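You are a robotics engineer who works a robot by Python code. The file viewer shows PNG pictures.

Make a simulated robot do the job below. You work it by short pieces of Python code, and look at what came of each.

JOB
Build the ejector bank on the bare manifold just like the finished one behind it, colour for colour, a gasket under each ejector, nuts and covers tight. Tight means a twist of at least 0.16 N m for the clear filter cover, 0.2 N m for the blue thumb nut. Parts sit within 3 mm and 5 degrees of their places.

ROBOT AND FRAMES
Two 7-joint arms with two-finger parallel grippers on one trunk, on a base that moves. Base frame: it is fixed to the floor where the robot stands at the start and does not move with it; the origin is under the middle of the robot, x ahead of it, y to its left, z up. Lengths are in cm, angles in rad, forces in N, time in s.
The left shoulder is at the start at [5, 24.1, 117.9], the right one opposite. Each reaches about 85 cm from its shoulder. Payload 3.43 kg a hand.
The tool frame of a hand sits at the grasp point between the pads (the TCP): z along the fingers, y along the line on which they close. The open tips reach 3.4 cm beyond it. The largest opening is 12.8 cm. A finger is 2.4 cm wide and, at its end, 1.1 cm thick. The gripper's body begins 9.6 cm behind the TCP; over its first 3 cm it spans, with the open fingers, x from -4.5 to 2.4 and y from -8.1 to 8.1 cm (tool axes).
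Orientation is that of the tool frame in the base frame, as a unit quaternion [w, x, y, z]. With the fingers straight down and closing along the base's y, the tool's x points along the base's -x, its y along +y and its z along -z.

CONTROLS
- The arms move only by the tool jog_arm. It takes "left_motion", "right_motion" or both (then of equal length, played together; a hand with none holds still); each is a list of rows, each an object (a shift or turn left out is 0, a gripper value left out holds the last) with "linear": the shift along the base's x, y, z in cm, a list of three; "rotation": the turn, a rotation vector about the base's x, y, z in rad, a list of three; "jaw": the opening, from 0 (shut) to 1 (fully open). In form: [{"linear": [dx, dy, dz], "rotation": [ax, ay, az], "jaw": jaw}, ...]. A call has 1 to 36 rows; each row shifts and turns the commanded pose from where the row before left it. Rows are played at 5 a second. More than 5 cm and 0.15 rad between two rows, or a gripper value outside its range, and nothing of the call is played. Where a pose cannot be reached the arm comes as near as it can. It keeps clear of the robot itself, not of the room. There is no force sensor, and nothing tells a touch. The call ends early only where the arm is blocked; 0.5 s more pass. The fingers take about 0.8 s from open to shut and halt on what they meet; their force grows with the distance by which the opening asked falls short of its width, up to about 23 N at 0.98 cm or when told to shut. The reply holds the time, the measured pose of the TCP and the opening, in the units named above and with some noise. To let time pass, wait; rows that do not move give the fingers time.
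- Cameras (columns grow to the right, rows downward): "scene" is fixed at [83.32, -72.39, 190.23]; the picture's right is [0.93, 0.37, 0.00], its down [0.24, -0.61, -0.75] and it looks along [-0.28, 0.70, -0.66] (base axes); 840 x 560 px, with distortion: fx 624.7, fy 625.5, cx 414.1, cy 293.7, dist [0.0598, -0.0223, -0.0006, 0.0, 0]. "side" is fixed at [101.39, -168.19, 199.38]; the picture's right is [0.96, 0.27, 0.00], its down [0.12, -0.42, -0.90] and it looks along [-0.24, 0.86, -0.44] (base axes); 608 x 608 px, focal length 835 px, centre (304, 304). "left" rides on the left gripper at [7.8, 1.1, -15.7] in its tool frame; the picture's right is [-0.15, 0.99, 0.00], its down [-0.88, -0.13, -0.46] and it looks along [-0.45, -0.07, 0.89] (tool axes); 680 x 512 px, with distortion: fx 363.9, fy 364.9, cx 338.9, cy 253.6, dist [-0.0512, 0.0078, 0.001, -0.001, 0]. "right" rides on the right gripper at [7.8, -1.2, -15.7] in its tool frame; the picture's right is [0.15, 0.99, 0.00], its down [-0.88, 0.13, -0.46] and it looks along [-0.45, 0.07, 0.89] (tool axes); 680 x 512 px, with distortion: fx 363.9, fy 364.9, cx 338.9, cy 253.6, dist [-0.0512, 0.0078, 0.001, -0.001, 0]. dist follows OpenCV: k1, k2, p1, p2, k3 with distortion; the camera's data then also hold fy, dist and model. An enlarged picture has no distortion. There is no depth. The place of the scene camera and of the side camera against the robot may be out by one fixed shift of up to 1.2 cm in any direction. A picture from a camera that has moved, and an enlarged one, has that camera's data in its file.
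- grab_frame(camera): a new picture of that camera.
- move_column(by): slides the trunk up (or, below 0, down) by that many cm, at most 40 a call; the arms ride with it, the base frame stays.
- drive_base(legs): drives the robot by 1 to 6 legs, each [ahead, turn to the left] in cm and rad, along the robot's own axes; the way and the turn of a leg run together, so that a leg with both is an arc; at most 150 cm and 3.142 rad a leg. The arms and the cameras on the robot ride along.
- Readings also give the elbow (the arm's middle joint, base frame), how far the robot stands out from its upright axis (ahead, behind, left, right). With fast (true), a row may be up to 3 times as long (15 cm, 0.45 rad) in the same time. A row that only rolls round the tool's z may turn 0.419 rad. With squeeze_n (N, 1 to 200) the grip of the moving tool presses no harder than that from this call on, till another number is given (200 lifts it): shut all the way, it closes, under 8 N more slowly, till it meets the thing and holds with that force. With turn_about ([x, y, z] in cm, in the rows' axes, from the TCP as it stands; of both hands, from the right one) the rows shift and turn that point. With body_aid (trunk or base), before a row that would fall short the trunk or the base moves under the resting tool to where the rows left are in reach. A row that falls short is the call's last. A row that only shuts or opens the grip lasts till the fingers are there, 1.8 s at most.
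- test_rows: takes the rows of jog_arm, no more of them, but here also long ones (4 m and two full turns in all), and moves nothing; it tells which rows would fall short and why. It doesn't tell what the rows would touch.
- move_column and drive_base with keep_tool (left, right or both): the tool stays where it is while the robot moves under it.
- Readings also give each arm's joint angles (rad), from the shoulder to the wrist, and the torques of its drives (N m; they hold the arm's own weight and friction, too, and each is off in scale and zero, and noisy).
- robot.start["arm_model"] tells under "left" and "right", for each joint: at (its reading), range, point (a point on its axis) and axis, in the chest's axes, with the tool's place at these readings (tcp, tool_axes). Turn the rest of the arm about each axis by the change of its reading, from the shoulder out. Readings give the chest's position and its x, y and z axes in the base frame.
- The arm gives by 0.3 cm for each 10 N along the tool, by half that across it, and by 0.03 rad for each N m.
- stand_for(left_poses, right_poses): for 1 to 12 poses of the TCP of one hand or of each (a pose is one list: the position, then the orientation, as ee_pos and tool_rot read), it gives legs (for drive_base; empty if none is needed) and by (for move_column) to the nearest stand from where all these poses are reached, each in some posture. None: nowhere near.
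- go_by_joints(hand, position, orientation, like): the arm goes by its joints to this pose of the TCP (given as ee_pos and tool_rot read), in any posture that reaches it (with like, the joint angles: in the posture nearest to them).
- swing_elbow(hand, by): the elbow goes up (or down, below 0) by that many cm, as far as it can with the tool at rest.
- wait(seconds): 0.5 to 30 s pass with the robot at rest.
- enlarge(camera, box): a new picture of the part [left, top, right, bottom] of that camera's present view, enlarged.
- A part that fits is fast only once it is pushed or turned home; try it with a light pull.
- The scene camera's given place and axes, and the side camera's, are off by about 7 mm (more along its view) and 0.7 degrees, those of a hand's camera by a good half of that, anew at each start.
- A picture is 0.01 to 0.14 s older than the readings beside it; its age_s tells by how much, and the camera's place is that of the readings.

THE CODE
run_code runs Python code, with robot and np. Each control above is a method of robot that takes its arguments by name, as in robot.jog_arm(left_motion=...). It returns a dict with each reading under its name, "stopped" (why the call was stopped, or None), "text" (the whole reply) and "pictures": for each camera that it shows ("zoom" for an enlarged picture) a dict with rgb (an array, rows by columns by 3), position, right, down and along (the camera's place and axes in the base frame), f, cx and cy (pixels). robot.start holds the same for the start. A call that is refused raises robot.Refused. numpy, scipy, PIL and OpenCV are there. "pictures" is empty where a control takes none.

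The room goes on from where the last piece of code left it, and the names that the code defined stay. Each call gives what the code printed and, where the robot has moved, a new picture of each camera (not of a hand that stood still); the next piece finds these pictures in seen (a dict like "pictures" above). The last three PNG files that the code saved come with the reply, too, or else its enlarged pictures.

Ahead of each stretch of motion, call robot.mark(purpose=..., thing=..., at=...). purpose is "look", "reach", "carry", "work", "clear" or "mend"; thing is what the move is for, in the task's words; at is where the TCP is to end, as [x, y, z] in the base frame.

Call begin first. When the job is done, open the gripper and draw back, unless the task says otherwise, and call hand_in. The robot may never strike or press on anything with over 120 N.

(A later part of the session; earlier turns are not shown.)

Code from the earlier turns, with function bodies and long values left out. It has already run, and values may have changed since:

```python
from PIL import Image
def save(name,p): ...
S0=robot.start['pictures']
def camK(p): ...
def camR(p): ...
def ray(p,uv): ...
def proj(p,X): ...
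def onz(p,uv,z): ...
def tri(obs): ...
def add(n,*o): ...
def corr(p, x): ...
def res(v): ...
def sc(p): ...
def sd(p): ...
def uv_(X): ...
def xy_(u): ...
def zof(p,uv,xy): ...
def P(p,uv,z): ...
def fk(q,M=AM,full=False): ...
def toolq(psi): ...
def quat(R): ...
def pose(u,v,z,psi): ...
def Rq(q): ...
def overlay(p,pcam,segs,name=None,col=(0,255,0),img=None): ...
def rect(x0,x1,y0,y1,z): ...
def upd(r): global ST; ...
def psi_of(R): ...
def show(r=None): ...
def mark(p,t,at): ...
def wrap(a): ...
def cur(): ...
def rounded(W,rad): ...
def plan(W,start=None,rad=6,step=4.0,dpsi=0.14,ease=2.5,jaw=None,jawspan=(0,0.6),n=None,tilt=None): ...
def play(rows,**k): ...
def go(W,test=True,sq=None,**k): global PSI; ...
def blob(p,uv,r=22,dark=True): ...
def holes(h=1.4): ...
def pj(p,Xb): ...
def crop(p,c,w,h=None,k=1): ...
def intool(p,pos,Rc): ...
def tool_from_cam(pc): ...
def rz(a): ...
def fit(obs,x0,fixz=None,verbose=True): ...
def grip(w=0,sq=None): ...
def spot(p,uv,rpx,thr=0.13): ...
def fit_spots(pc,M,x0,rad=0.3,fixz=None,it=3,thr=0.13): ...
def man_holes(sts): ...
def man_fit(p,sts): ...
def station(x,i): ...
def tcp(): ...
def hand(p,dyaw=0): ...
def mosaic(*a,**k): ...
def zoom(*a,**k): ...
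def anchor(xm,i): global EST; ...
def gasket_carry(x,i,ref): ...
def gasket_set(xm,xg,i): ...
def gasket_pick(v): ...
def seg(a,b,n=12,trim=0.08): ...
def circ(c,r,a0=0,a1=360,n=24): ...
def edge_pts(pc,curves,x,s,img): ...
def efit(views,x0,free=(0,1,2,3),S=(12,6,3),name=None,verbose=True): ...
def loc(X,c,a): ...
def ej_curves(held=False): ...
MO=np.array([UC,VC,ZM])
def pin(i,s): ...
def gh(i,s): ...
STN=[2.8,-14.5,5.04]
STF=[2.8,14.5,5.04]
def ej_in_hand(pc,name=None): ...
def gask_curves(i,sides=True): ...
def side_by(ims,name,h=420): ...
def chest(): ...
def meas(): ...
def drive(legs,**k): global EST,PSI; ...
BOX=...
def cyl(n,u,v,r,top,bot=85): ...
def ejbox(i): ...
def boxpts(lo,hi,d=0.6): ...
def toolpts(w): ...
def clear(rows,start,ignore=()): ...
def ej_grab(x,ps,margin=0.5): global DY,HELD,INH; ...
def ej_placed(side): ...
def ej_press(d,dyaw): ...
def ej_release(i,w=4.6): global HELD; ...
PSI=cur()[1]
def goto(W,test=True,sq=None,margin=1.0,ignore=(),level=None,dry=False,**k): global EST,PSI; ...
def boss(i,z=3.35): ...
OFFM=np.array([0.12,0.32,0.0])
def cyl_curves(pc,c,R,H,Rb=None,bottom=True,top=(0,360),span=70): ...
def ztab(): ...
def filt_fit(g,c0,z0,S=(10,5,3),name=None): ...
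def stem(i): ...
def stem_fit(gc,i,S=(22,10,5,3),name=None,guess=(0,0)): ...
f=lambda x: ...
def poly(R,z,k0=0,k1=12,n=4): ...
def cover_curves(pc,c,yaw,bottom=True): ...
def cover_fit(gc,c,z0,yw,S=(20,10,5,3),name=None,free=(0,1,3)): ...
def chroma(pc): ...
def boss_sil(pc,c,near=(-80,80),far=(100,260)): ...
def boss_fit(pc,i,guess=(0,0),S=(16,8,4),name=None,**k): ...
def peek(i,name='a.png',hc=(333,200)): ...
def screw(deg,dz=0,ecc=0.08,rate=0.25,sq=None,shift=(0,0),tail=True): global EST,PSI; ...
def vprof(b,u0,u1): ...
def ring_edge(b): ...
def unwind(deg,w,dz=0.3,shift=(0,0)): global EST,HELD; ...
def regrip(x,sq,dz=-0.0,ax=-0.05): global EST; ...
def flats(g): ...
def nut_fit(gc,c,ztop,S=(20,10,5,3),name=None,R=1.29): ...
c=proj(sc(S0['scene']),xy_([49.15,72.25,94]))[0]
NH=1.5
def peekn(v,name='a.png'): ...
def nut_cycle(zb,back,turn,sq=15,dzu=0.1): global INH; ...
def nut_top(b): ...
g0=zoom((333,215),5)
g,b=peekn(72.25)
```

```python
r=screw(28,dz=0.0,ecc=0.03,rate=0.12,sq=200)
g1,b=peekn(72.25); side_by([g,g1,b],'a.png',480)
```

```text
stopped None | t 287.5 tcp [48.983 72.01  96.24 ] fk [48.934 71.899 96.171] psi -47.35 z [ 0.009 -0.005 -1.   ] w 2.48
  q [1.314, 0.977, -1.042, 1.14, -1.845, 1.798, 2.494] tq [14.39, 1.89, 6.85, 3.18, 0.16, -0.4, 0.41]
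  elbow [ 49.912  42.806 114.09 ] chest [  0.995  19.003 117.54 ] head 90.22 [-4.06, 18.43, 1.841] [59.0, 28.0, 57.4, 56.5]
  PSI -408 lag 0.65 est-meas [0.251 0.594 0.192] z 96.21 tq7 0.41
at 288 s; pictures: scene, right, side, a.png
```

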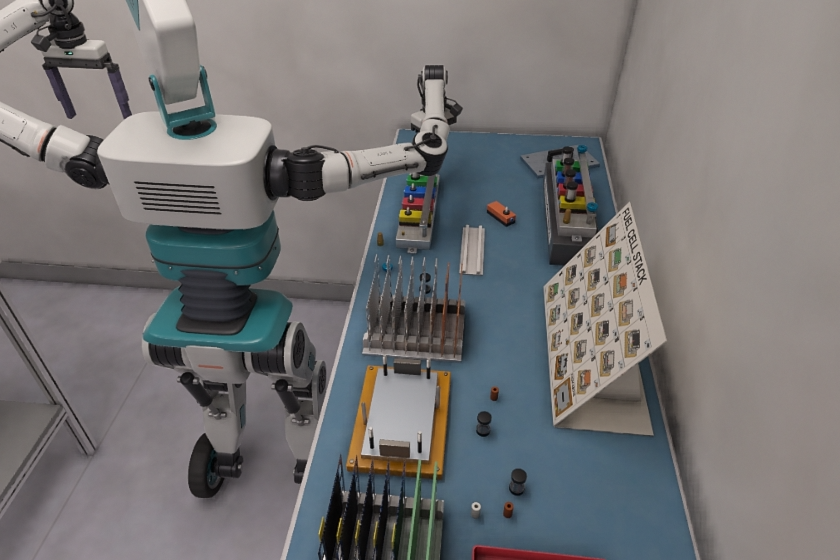

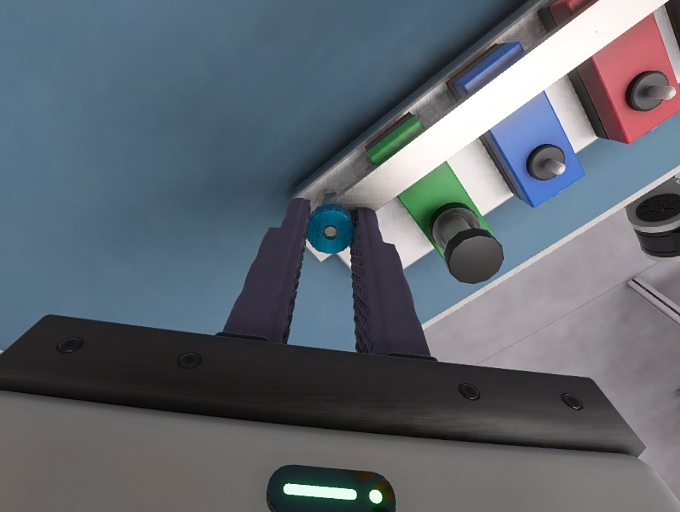

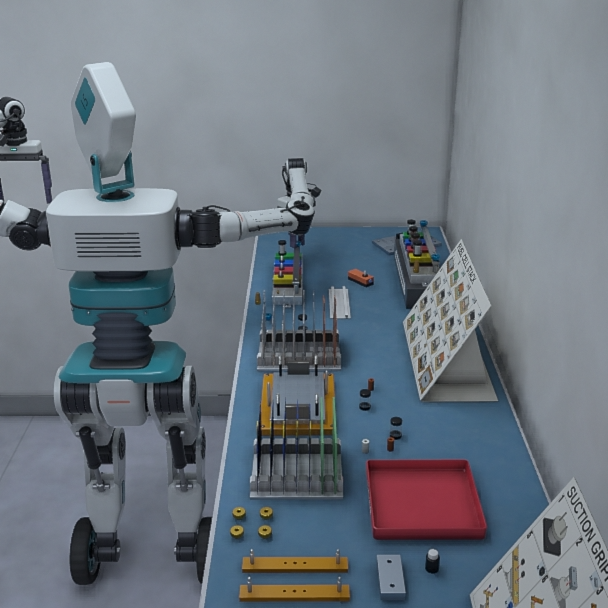

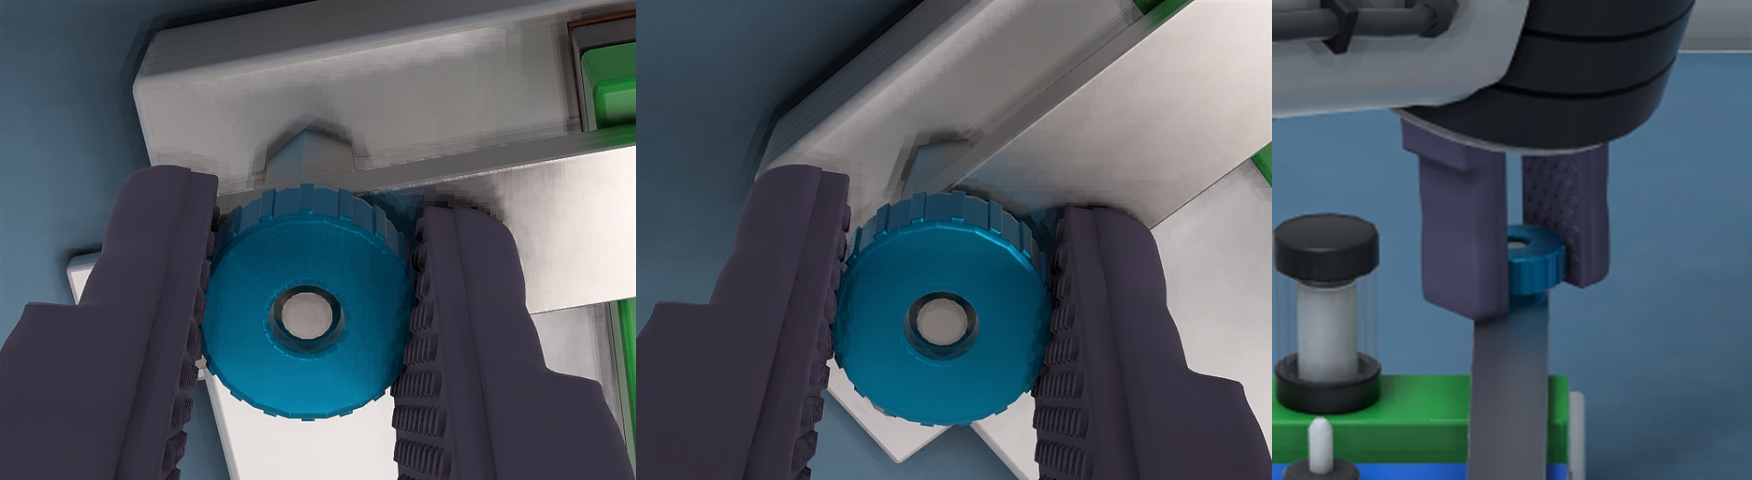

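```python
tq=[robot.wait(seconds=0.5)['right_joint torques'][6] for _ in range(2)]; print(tq)
```

```text
[0.29, 0.32]
at 289 s; pictures: scene, side
```

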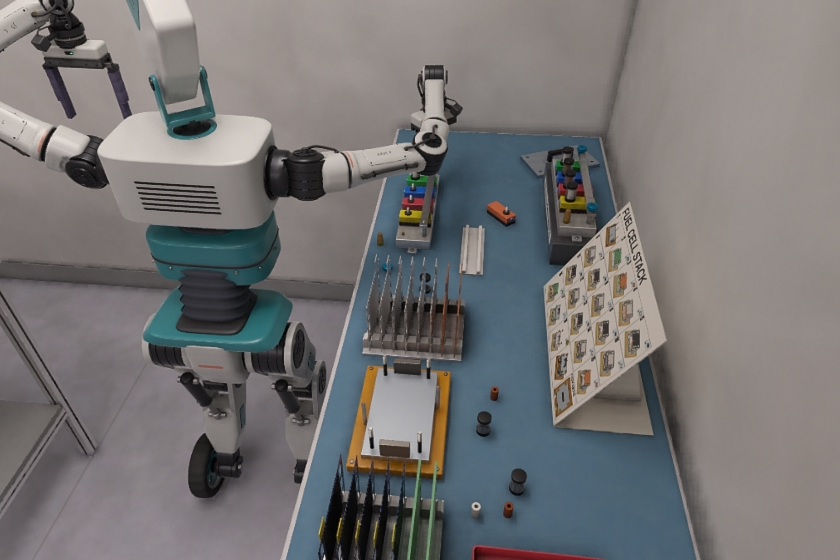

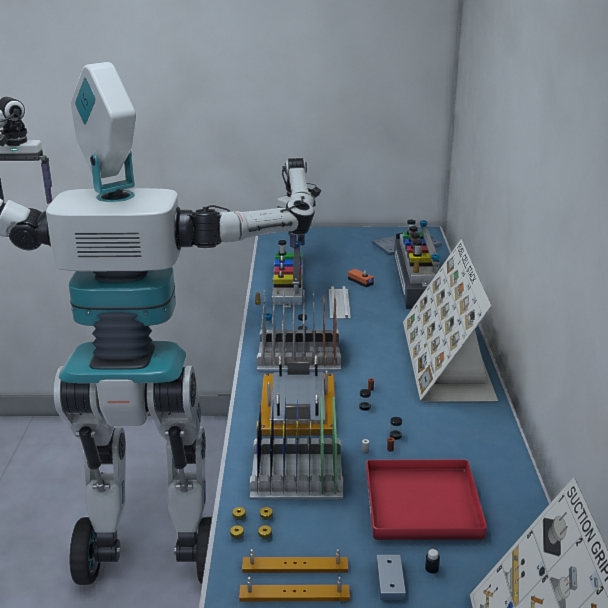

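```python
PSI+=360; HELD=None; EST=meas()+OFFM
mark('clear','blue thumb nut on the far stud',[49.15,72.25,101])
play([{'jaw':4.4/12.8},{'linear':[0,0,0.3]}]); EST=EST+[0,0,0.3]
goto([[EST[0],EST[1],101,PSI+25]],ignore=('bar','studF'),margin=0.3)
cyl('nutF',49.15,72.25,1.35,94.1,92)
mark('reach','blue thumb nut',[40.8,31.6,92.6])
drive([[-16,0]])
BOX.pop('nutA')
goto([[44,38,99.5,60],[40.8,31.6,96,85],[40.8,31.6,92.6,90]],rad=5,dry=True)
```

```text
stopped None | t 290.4 tcp [48.791 72.103 96.55 ] fk [48.729 72.025 96.534] psi -47.60 z [ 0.004 -0.    -1.   ] w 4.36
  q [1.319, 0.977, -1.04, 1.145, -1.843, 1.799, 2.501] tq [11.28, 3.05, 5.51, 2.76, 0.07, -0.02, 0.17]
  elbow [ 49.63   42.758 113.66 ] chest [  0.961  18.992 117.54 ] head 90.23 [-4.06, 18.43, 1.841] [59.0, 28.0, 57.4, 56.3]
  rows 6 clearance [(1.2, 'stem3'), (1.7, 'ej3'), (4.5, 'manifold'), (6.9, 'ej2')]
stopped None | t 292.1 tcp [ 48.966  72.098 101.16 ] fk [ 48.813  71.98  101.074] psi -22.76 z [ 0.006  0.006 -1.   ] w 4.36
  q [1.424, 0.967, -1.049, 1.121, -1.834, 1.885, 2.059] tq [11.62, 2.15, 5.41, 2.91, 0.05, -0.02, 0.2]
  elbow [ 49.297  42.983 115.71 ] chest [  0.961  18.992 117.54 ] head 90.23 [-4.06, 18.43, 1.841] [59.7, 28.0, 57.4, 57.7]
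  est [ 49.079  72.275 101.   ] est-meas [ 0.189  0.236 -0.117]
stopped None | t 293.8 tcp [ 49.224  56.298 100.99 ] fk [ 49.081  56.325 101.095] psi -22.99 z [ 0.004  0.005 -1.   ] w 4.36
  q [1.422, 0.967, -1.049, 1.121, -1.834, 1.885, 2.061] tq [11.6, 1.98, 5.2, 2.91, 0.08, -0.04, 0.19]
  elbow [ 49.582  27.736 115.88 ] chest [  1.008   3.56  117.63 ] head 89.99 [0.32, 3.6, 1.835] [59.6, 28.0, 57.4, 57.8]
  est [ 49.358  56.592 101.021] -23.343774677078507 vs meas [ 0.205  0.281 -0.021]
  rows 17 clearance [(2.8, 'studN'), (3.0, 'stem0'), (3.5, 'table'), (3.8, 'stem1')]
at 294 s; pictures: scene, right, left, side
```

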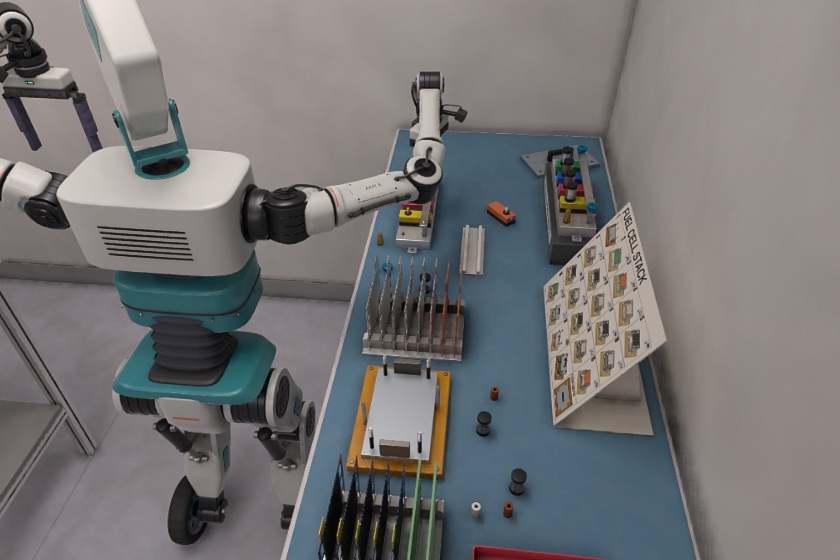

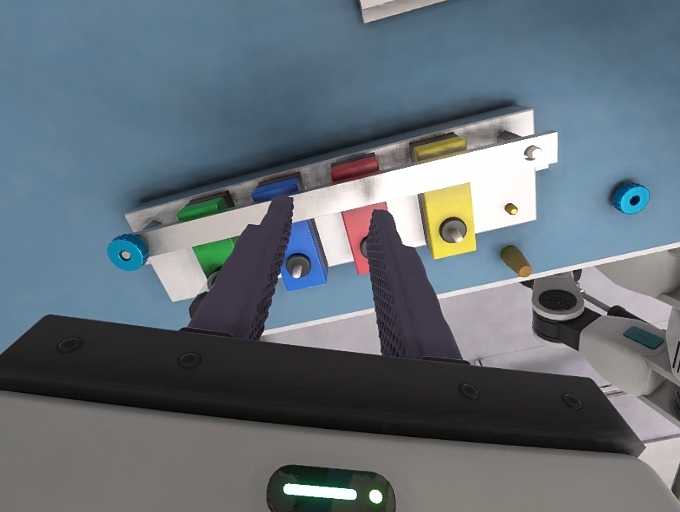

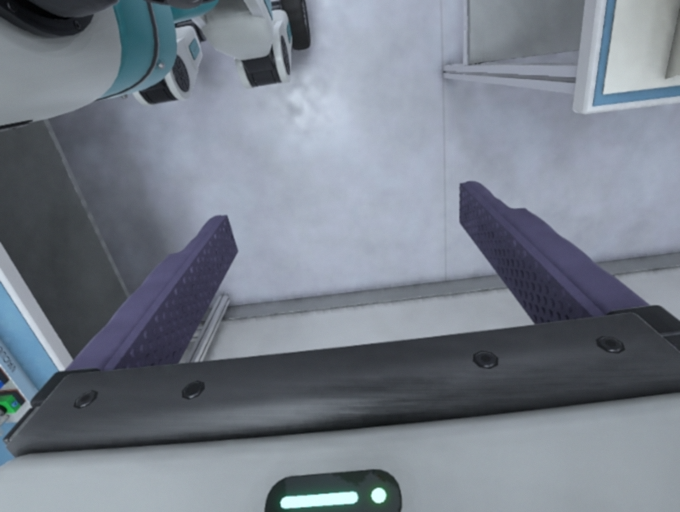

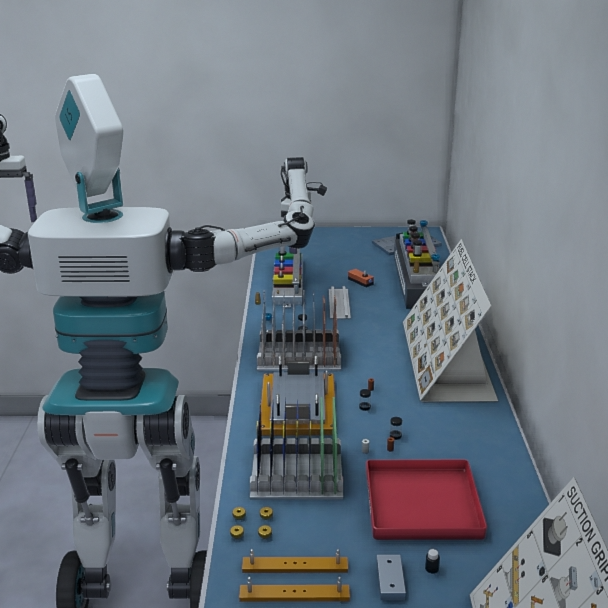

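```python
gS1=zoom((520,215),4); gN1=zoom((630,200),6)
print('nut',P(hand(gN1),(np.array(gN1['rgb']).shape[1]/2,np.array(gN1['rgb']).shape[0]/2),ztab()+1.5))
x=nut_fit(hand(gN1),[40.8,31.6],ztab()+NH,R=1.27,S=(30,20,10,5),name='n.png')
save(gS1,'s1.png') if False else Image.fromarray(np.asarray(gS1['rgb']).astype(np.uint8)).save('s1.png')
print(np.asarray(gS1['rgb']).shape)
```

```text
nut [41.344 32.82  87.359]
efit [40.956 31.819 87.359] yaw 0.00 n 56 med 0.40 in 0.70
(513, 680, 3)
at 294 s; pictures: n.png, s1.png
```

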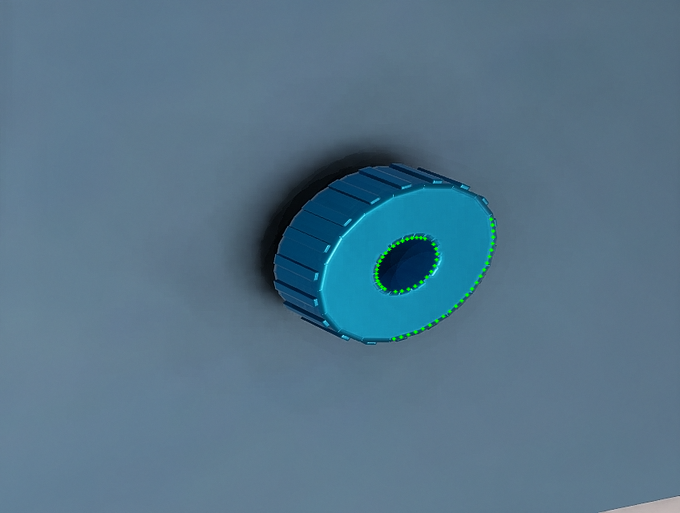

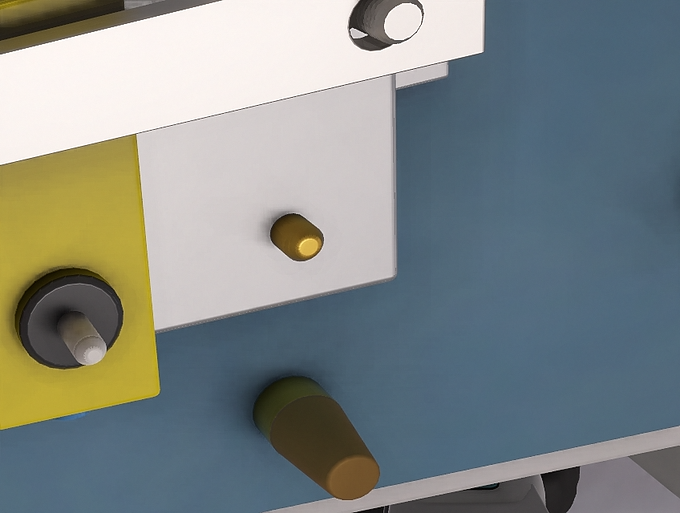

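```python
goto([[44,38,99.5,60],[40.9,31.7,96,85],[40.9,31.7,92.6,90]],rad=5)
g=zoom((335,185),5); x=nut_fit(hand(g),[40.9,31.7],ztab()+NH,R=1.27,name='n.png'); print(x[:2]-EST[:2])
```

```text
rows 17 clearance [(2.8, 'studN'), (3.0, 'stem0'), (3.5, 'table'), (3.8, 'stem1')]
stopped None | t 297.5 tcp [40.834 31.469 92.77 ] fk [40.852 31.464 92.826] psi 90.33 z [-0.004  0.002 -1.   ] w 4.36
  q [1.04, 1.752, -1.138, 2.327, -1.564, 1.44, 0.586] tq [2.52, 4.72, 5.35, 1.33, 0.13, 0.06, 0.2]
  elbow [ 55.92    5.591 120.1  ] chest [  1.018   3.558 117.62 ] head 89.99 [0.34, 3.55, 1.835] [38.0, 28.0, 57.4, 61.4]
  est [40.9 31.7 92.6] est-meas [ 0.057  0.233 -0.198]
efit [40.675 31.601 87.182] yaw 0.00 n 56 med 1.35 in 0.46
[-0.225 -0.099]
at 298 s; pictures: scene, right, side, n.png
```

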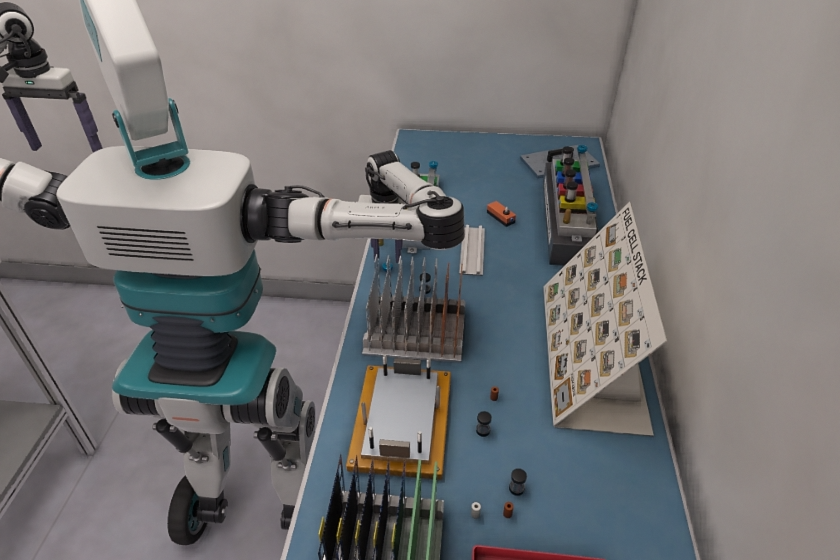

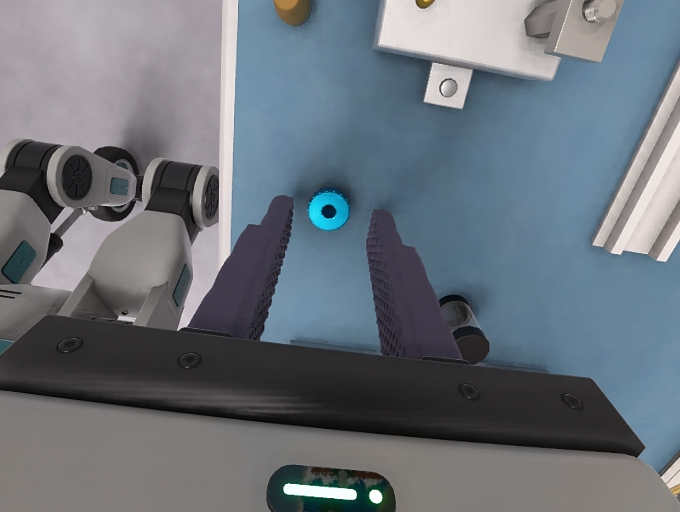

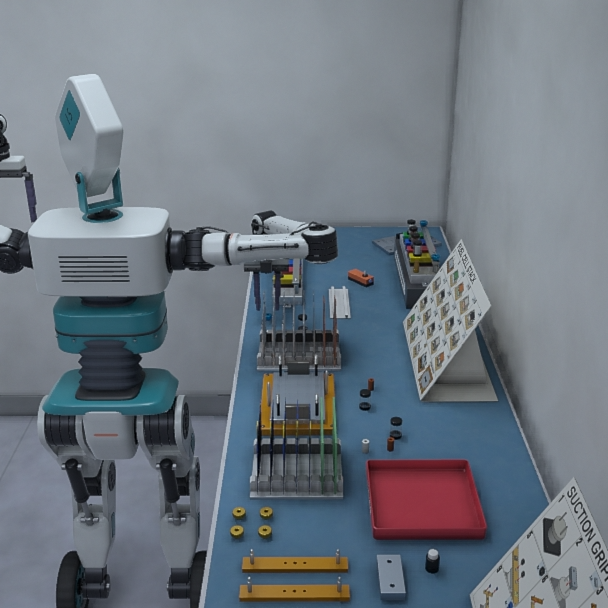

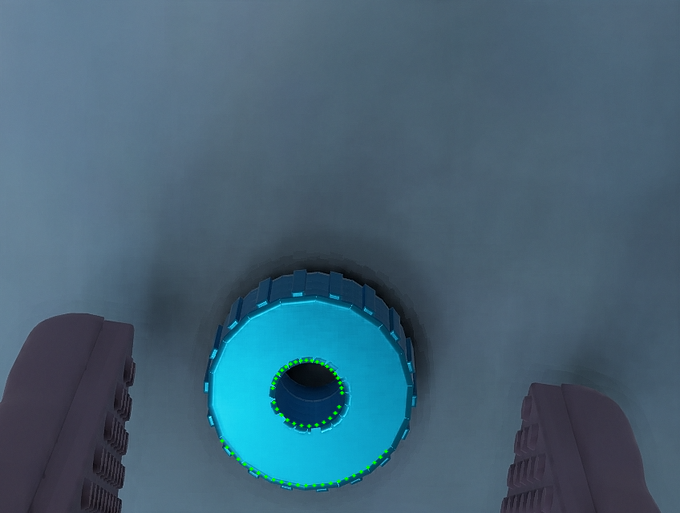

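```python
z0=ztab(); t=np.array([x[0]+0.03,x[1]+0.02,z0+3.75])
mark('reach','blue thumb nut',t)
goto([[t[0],t[1],t[2]+1.2,90],[*t,90]],rad=1,margin=0.1,jaw=3.8)
grip(0,15)
g=zoom((333,215),5); xi=nut_fit(hand(g),EST,ztab()+NH,R=1.27,name='n.png'); INH=loc(xi[:3]-[0,0,NH],tcp(),PSI); print(INH,EST-meas())
gS2=zoom((520,40),3)
side_by([gS2],'a.png',500)
```

```text
rows 3 clearance [(0.3, 'table'), (6.8, 'rack1'), (6.9, 'covA'), (7.9, 'manifold')]
stopped None | t 298.5 tcp [40.539 31.259 89.55 ] fk [40.498 31.248 89.557] psi 90.33 z [-0.004  0.002 -1.   ] w 3.74
  q [0.976, 1.731, -1.204, 2.327, -1.655, 1.346, 0.614] tq [2.59, 5.38, 5.11, 1.26, 0.01, -0.07, 0.15]
  elbow [ 55.956   6.296 119.66 ] chest [  1.013   3.538 117.62 ] head 89.99 [0.34, 3.55, 1.835] [37.8, 28.0, 57.4, 61.4]
  est [40.705 31.621 89.432] est-meas [ 0.187  0.368 -0.122]
stopped None | t 299.7 tcp [40.554 31.275 89.55 ] fk [40.52  31.271 89.557] psi 90.33 z [-0.004  0.002 -1.   ] w 2.36
  q [0.976, 1.731, -1.204, 2.327, -1.656, 1.346, 0.614] tq [2.69, 5.96, 5.28, 1.88, 0.08, -0.02, 0.15]
  elbow [ 55.956   6.296 119.66 ] chest [  1.015   3.548 117.62 ] head 89.99 [0.34, 3.55, 1.835] [37.8, 28.0, 57.4, 61.4]
efit [40.645 31.702 87.258] yaw 0.00 n 56 med 1.40 in 0.45
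[ 0.081  0.06  -3.674] [ 0.169  0.348 -0.122]
at 300 s; pictures: scene, right, side, n.png, a.png
```

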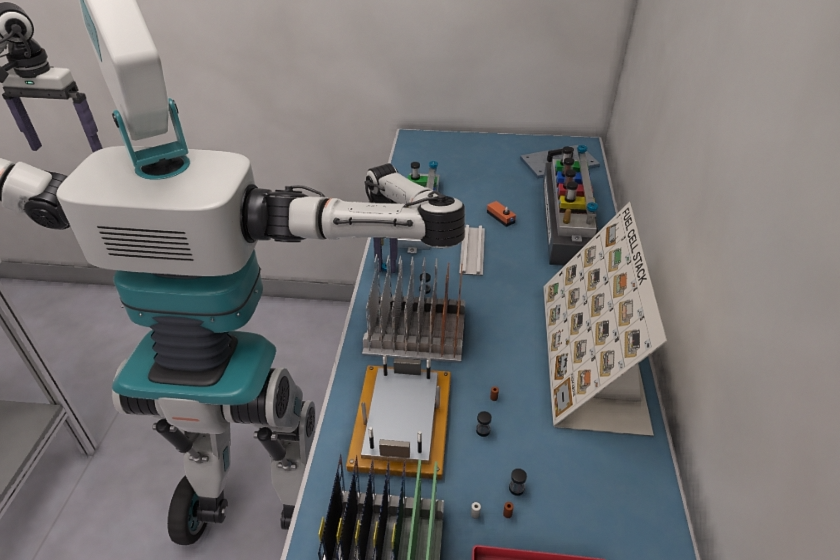

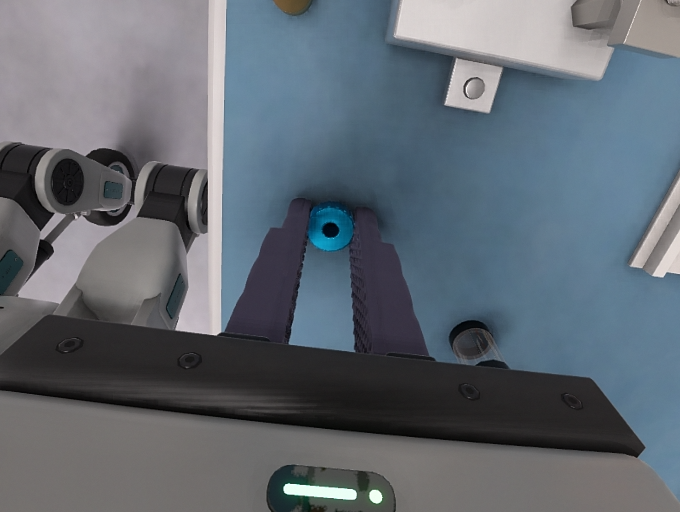

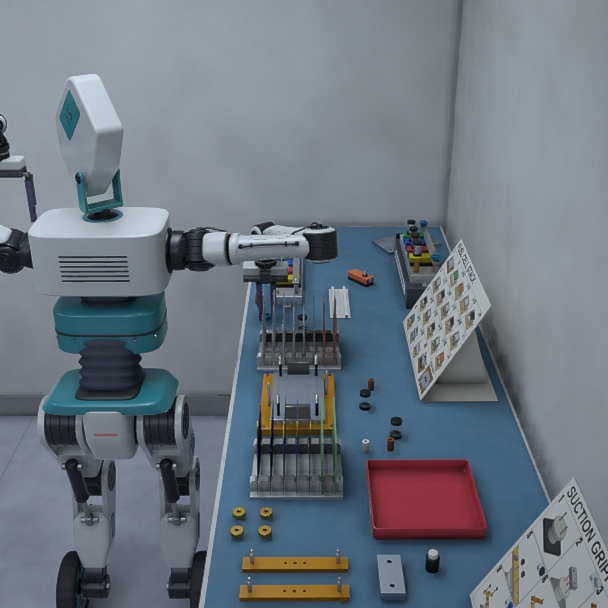

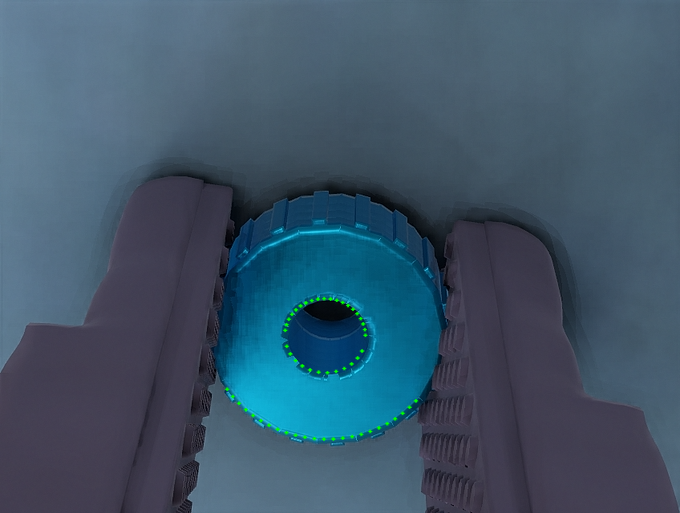

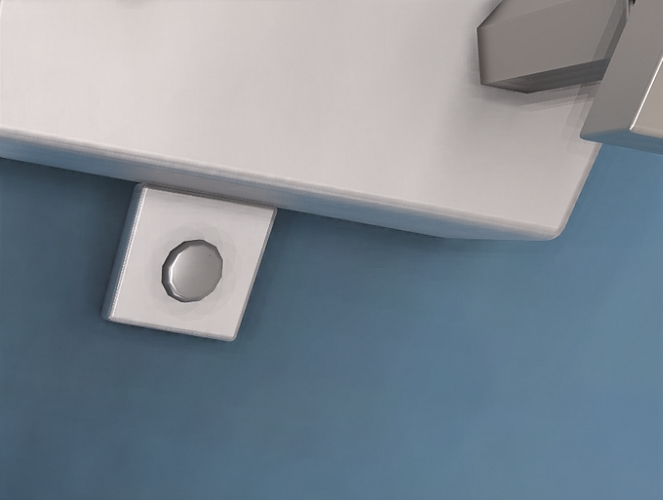

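```python
INH=np.array([0.08,0.02,-3.68]); HELD=([-1.3,-1.3,2.4],[1.3,1.3,3.7])
t=np.array([49.15,43.25,98.3])-rz(np.radians(265))@[INH[0],INH[1],0]
mark('carry','blue thumb nut to the near stud',[t[0],t[1],96.6])
goto([[EST[0],EST[1],94,105],[45,37.5,99.6,180],[t[0],t[1],99.4,255],[*t,265]],rad=4,margin=0.5)
g=zoom((333,215),3); c=proj(sd(S0['side']),xy_([49.15,43.25,94]))[0]; b=zoom(c,16,'side'); side_by([g,b],'a.png',513)
```

```text
rows 25 clearance [(0.2, 'table'), (0.8, 'studN'), (2.1, 'bar'), (3.7, 'ej0')]
Traceback (most recent call last):
  File "code127", line 4, in <module>
    goto([[EST[0],EST[1],94,105],[45,37.5,99.6,180],[t[0],t[1],99.4,255],[*t,265]],rad=4,margin=0.5)
    ~~~~^^^^^^^^^^^^^^^^^^^^^^^^^^^^^^^^^^^^^^^^^^^^^^^^^^^^^^^^^^^^^^^^^^^^^^^^^^^^^^^^^^^^^^^^^^^^
  File "code59", line 6, in goto
    if cl[0][0]<margin: raise RuntimeError('too close')
                        ^^^^^^^^^^^^^^^^^^^^^^^^^^^^^^^
RuntimeError: too close
at 300 s; pictures: none, as the robot has not moved
```

```python
goto([[EST[0],EST[1],94,105],[45,37.5,99.6,180],[t[0],t[1],99.4,255],[*t,265]],rad=4,margin=0.5,ignore=('table',))
g=zoom((333,215),3); c=proj(sd(S0['side']),xy_([49.15,43.25,94]))[0]; b=zoom(c,16,'side'); side_by([g,b],'a.png',513)
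```

```text
rows 25 clearance [(0.8, 'studN'), (2.1, 'bar'), (3.7, 'ej0'), (4.5, 'stem0')]
stopped None | t 305.2 tcp [48.946 43.099 98.33 ] fk [48.932 43.008 98.299] psi -94.80 z [ 0.008 -0.001 -1.   ] w 2.36
  q [1.147, 1.433, -0.967, 1.756, -1.6, 1.766, -2.758] tq [6.34, 5.51, 6.52, 1.69, 0.08, -0.03, 0.22]
  elbow [ 55.584  14.428 115.97 ] chest [  1.051   3.528 117.65 ] head 89.99 [0.34, 3.55, 1.835] [44.2, 28.0, 57.5, 60.4]
  est [49.137 43.331 98.3  ] est-meas [ 0.198  0.278 -0.014]
at 305 s; pictures: scene, right, side, a.png
```

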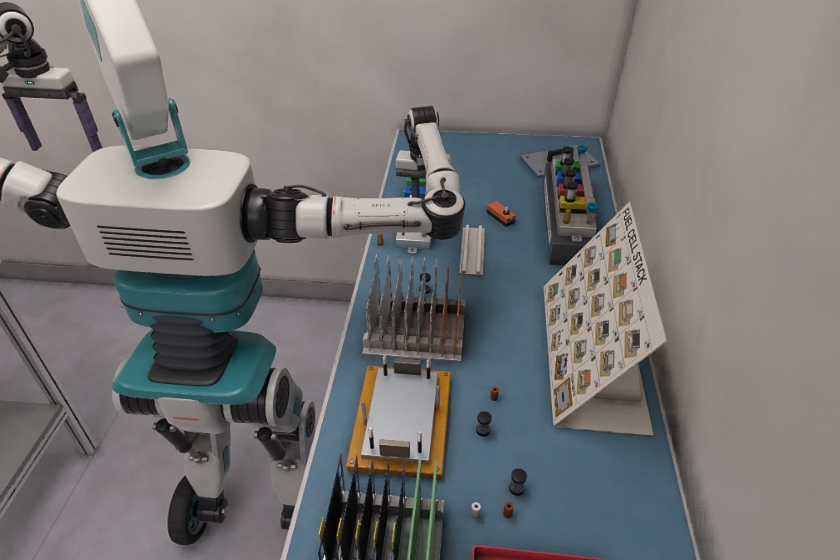

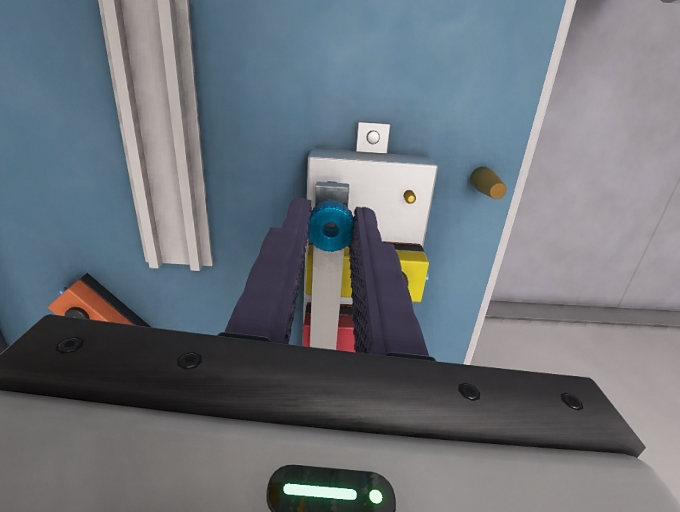

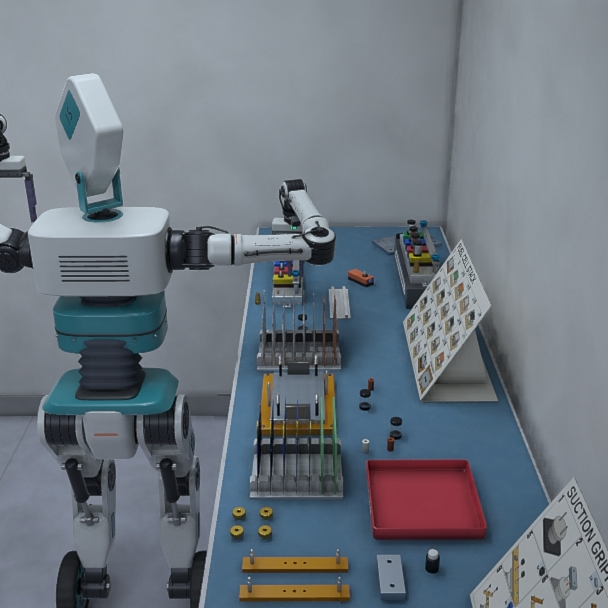

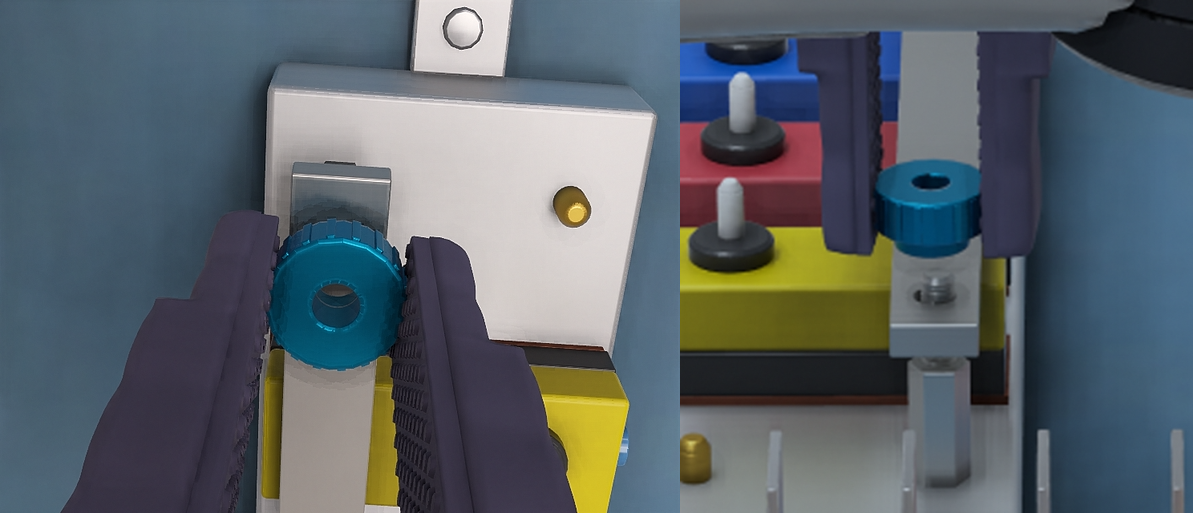

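```python
print(STN,STF,MO)
gh=hand(g); dz=(EST-meas())[2]
print('nipple',P(gh,(577,213),89.85+dz),'tab',P(gh,(463,28),86.5+dz))
print('corners',P(gh,(272,88),88.75+dz),P(gh,(656,112),88.75+dz))
print('bar end',P(gh,(293,174),92.55+dz),P(gh,(391,179),92.55+dz),'edge',P(gh,(282,500),92.55+dz),P(gh,(366,500),92.55+dz))
h1=hand(gS1); dz1=-0.02
print('earlier: stud',P(h1,(402,22),93.8+dz1),'nipple',P(h1,(309,246),89.85+dz1),'corner',P(h1,(397,276),88.75+dz1),'bar corner',P(h1,(484,52),92.55+dz1),'sil top',P(h1,(353,478),89.4))
X,r_=tri([(h1,(309,246)),(gh,(577,213))]); print(uv_(X),r_)
gz=zoom((333,215),6); xi=nut_fit(hand(gz),EST,EST[2]+INH[2]+NH,R=1.27,name='n.png'); print(loc(xi[:3]-[0,0,NH],tcp(),PSI))
```

```text
[2.8, -14.5, 5.04] [2.8, 14.5, 5.04] [46.35 57.75 88.75]
nipple [43.711 43.249 89.836] tab [46.515 39.821 86.486]
corners [50.989 41.104 88.736] [42.022 41.035 88.736]
bar end [50.221 41.964 92.536] [48.214 41.927 92.536] edge [50.17  49.943 92.536] [48.176 49.796 92.536]
earlier: stud [49.203 43.279 93.78 ] nipple [43.704 43.304 89.83 ] corner [41.996 41.053 88.73 ] bar corner [47.911 41.326 92.53 ] sil top [37.533 42.369 89.4  ]
[43.685 43.276 89.766] [0.011376531189157756, 0.011376531189143065]
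efit [49.171 43.316 96.12 ] yaw 0.00 n 56 med 2.28 in 0.32
[ 0.012  0.035 -3.68 ]
at 305 s; pictures: n.png
```

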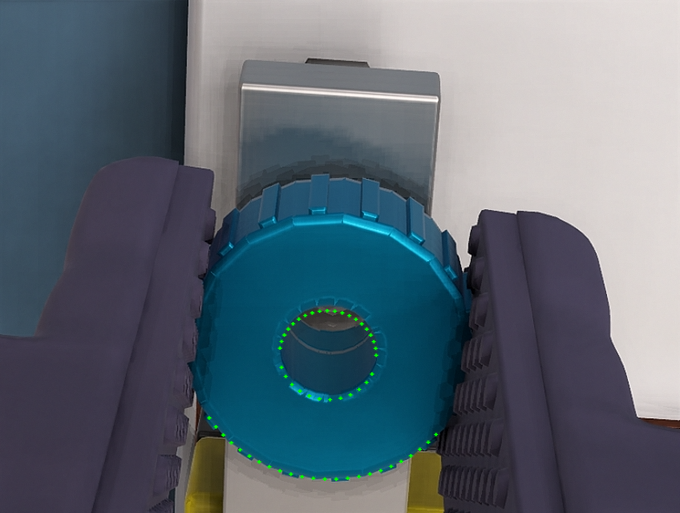

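```python
INH=np.array([0.04,0.02,-3.68])
t=np.array([EST[0]+0.12,EST[1]-0.02,96.6])
goto([[t[0],t[1],97.75,265],[*t,265]],rad=0.2,step=0.6,margin=-5)
g,b=peekn(43.25); print('bottom',meas()[2]+INH[2])
```

```text
rows 6 clearance [(-0.6, 'studN'), (0.4, 'bar'), (2.6, 'ej0'), (4.1, 'manifold')]
stopped None | t 306.7 tcp [49.255 43.171 96.93 ] fk [49.004 43.197 97.05 ] psi -94.89 z [ 0.007  0.    -1.   ] w 2.36
  q [1.117, 1.44, -0.981, 1.752, -1.607, 1.721, -2.765] tq [4.6, 4.53, 4.79, 0.89, -0.16, -0.05, 0.13]
  elbow [ 55.822  14.352 116.04 ] chest [  0.881   3.626 117.76 ] head 90.00 [0.34, 3.55, 1.835] [44.2, 28.0, 57.5, 60.4]
  est [49.257 43.311 96.6  ] est-meas [ 0.128  0.128 -0.39 ]
bottom 93.30991587757188
at 307 s; pictures: scene, right, side, a.png
```

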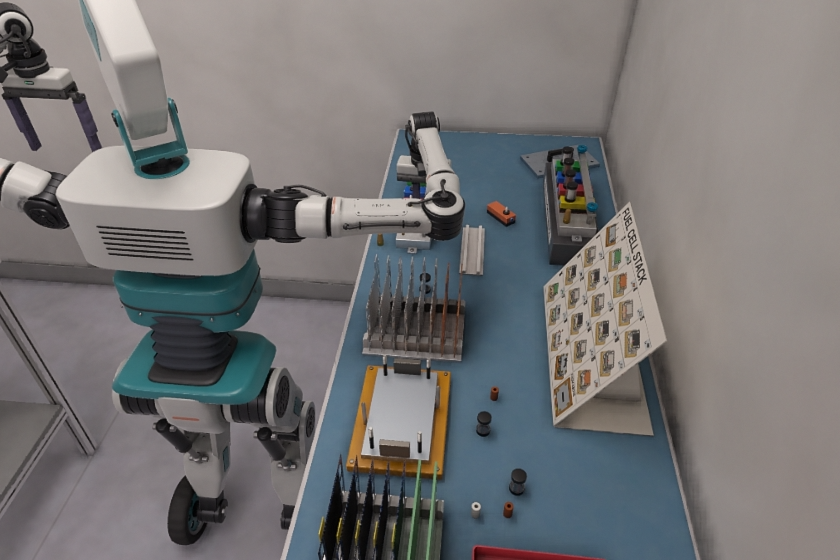

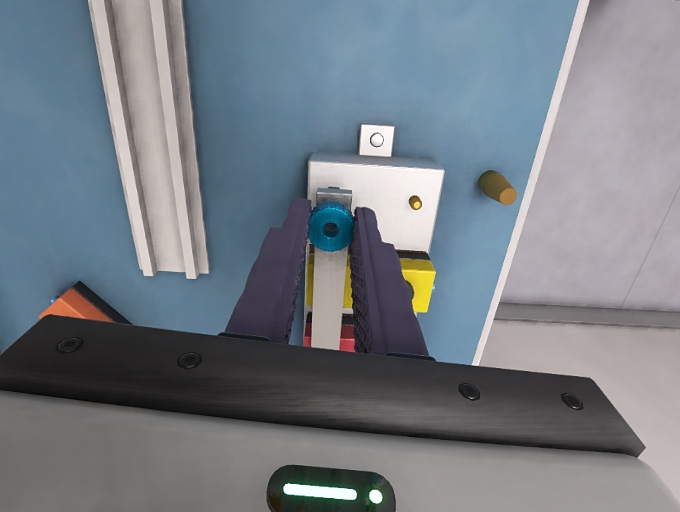

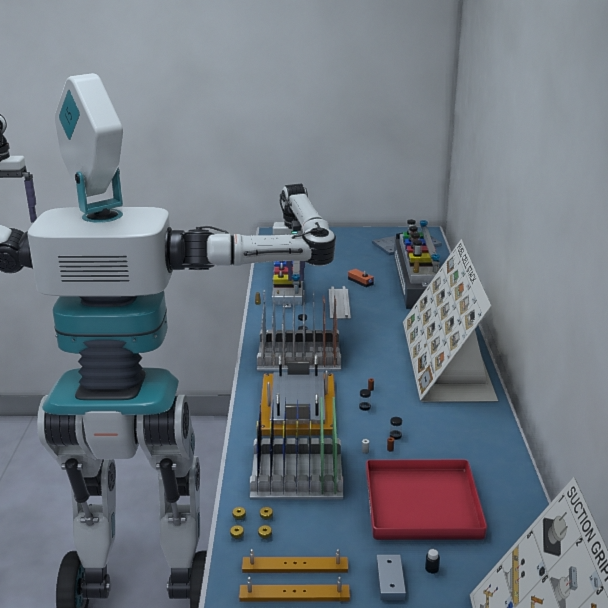

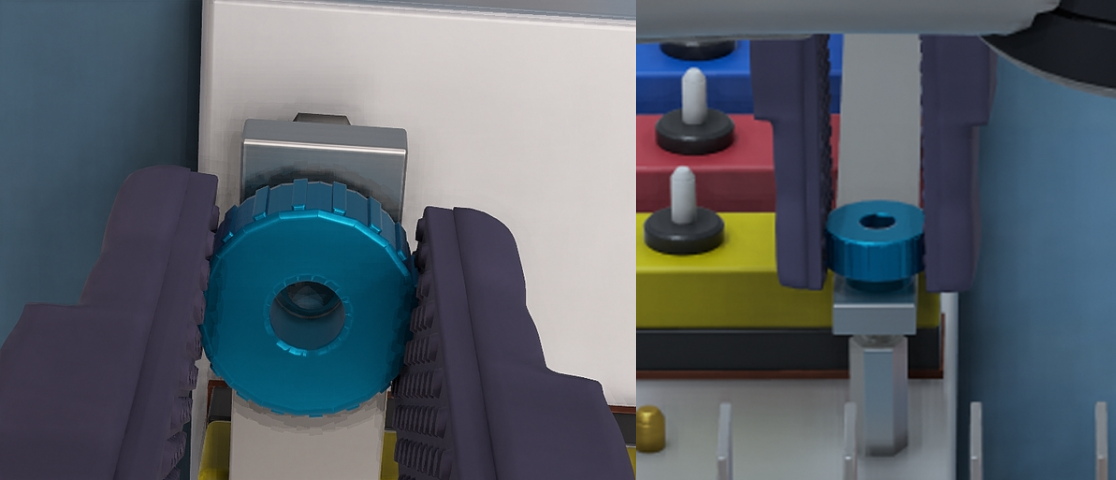

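```python
mark('work','blue thumb nut on the near stud',[49.25,43.3,96.3])
tops=[nut_top(b)]
r=screw(322,dz=+0.08,ecc=0.09,rate=0.28)
g,b=peekn(43.25); tops.append(nut_top(b)); print(tops,'bottom',meas()[2]+INH[2])
```

```text
stopped None | t 311.6 tcp [49.18  43.046 97.01 ] fk [48.905 43.163 97.038] psi -56.77 z [ 0.005  0.006 -1.   ] w 2.36
  q [1.114, 1.445, -0.979, 1.761, -1.606, 1.714, 2.857] tq [4.18, 5.07, 4.66, 1.46, -0.03, -0.08, 0.21]
  elbow [ 55.702  14.064 116.3  ] chest [  0.891   3.623 117.73 ] head 89.99 [0.34, 3.55, 1.835] [45.0, 28.0, 57.5, 60.4]
  PSI -57 lag 0.23 est-meas [ 0.158  0.193 -0.344] z 97.02 tq7 0.21
[array([256., 304., 356.]), array([255., 308., 356.])] bottom 93.34384637663638
at 312 s; pictures: scene, right, side, a.png
```

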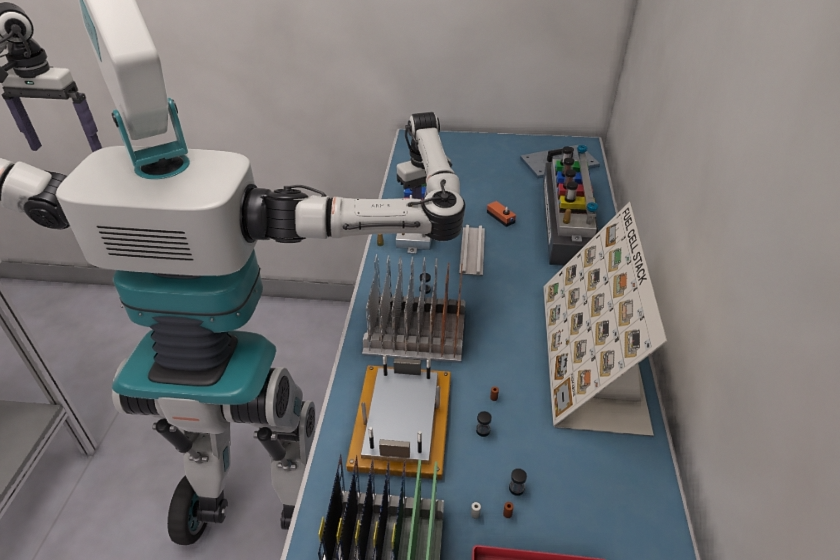

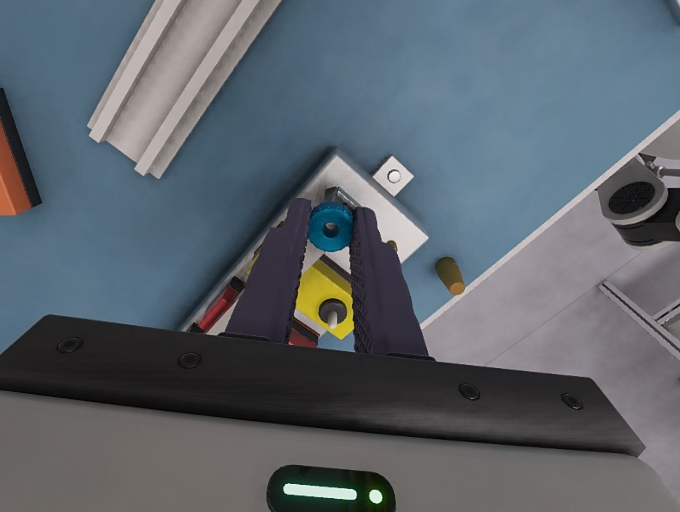

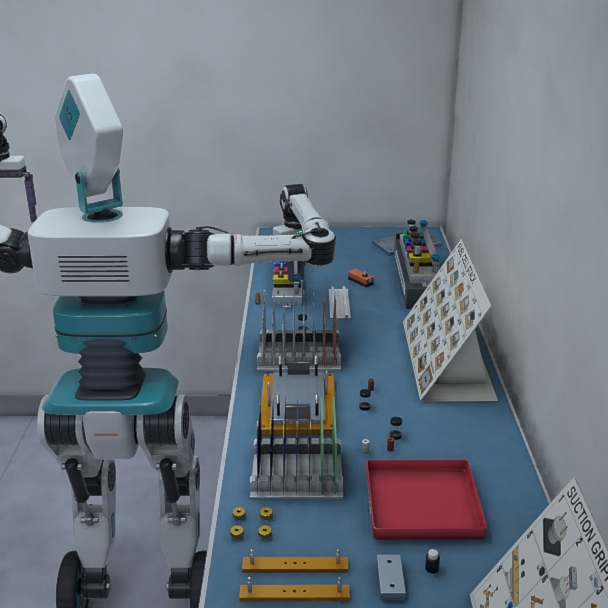

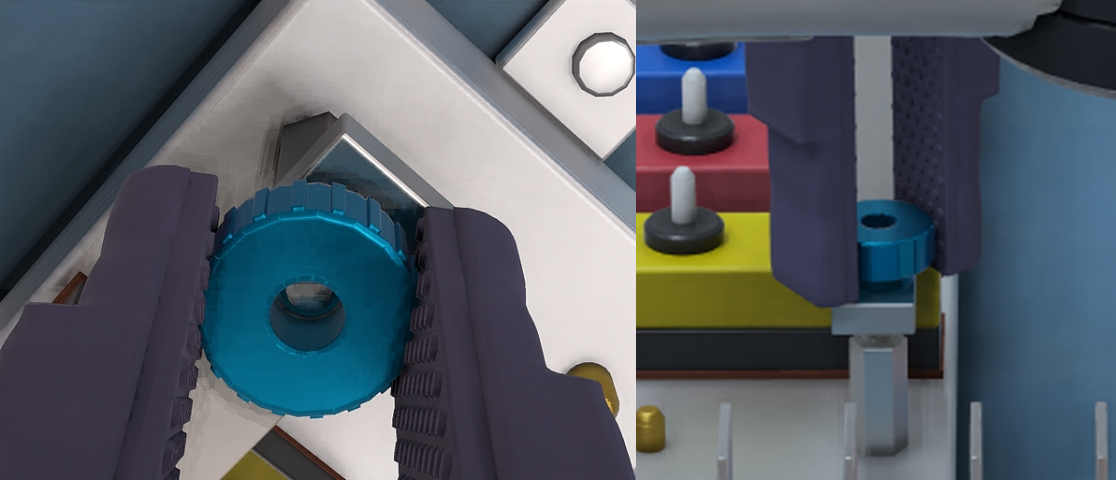

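```python
r=nut_cycle(93.32,324,324,dzu=0.35)
g,b=peekn(43.25); tops.append(nut_top(b)); print(tops)
```

```text
stopped None | t 312.2 tcp [49.099 43.13  97.07 ] fk [48.901 43.282 97.152] psi -56.77 z [ 0.005  0.006 -1.   ] w 3.47
  q [1.117, 1.442, -0.976, 1.759, -1.606, 1.719, 2.859] tq [6.74, 5.09, 6.66, 1.46, 0.12, 0.03, 0.18]
  elbow [ 55.777  13.805 116.12 ] chest [  0.933   3.664 117.72 ] head 90.00 [0.34, 3.55, 1.835] [45.1, 28.0, 57.5, 60.4]
stopped None | t 316.0 tcp [49.088 43.05  97.   ] fk [48.964 43.123 96.995] psi -92.85 z [ 0.003 -0.    -1.   ] w 3.47
  q [1.058, 1.435, -0.915, 1.758, -1.614, 1.73, -2.796] tq [6.46, 6.31, 6.44, 1.59, 0.08, 0.01, 0.13]
  elbow [ 55.7   13.94 115.85] chest [  1.012   3.611 117.76 ] head 89.99 [0.34, 3.55, 1.835] [44.1, 28.0, 57.5, 60.4]
  PSI 267 lag 0.15 est-meas [0.222 0.223 0.032] z 97.0 tq7 0.13
efit [49.362 43.28  94.852] yaw 0.00 n 56 med 0.59 in 0.71
  nut rel [ 0.024  0.116 -3.678]
stopped None | t 317.2 tcp [49.06  42.985 97.15 ] fk [48.947 43.061 97.132] psi -92.69 z [ 0.003  0.002 -1.   ] w 2.42
  q [1.059, 1.438, -0.913, 1.761, -1.611, 1.731, -2.798] tq [6.17, 5.69, 6.52, 1.6, 0.12, -0.04, 0.15]
  elbow [ 55.71   13.823 115.9  ] chest [  1.012   3.611 117.76 ] head 89.99 [0.34, 3.55, 1.835] [44.0, 28.0, 57.5, 60.5]
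stopped None | t 321.4 tcp [49.167 43.112 97.01 ] fk [49.078 43.064 97.089] psi -57.03 z [-0.001 -0.002 -1.   ] w 2.39
  q [1.012, 1.435, -0.862, 1.754, -1.614, 1.735, 2.854] tq [5.77, 6.38, 5.61, 1.14, -0.2, 0.31, 0.22]
  elbow [ 55.749  14.082 115.56 ] chest [  0.985   3.587 117.76 ] head 90.00 [0.34, 3.55, 1.835] [45.0, 28.0, 57.5, 60.4]
  PSI -57 lag -0.03 est-meas [ 0.219  0.137 -0.059] z 97.05 tq7 0.22
[array([256., 304., 356.]), array([255., 308., 356.]), array([257., 310., 355.])]
at 321 s; pictures: scene, side, a.png
```

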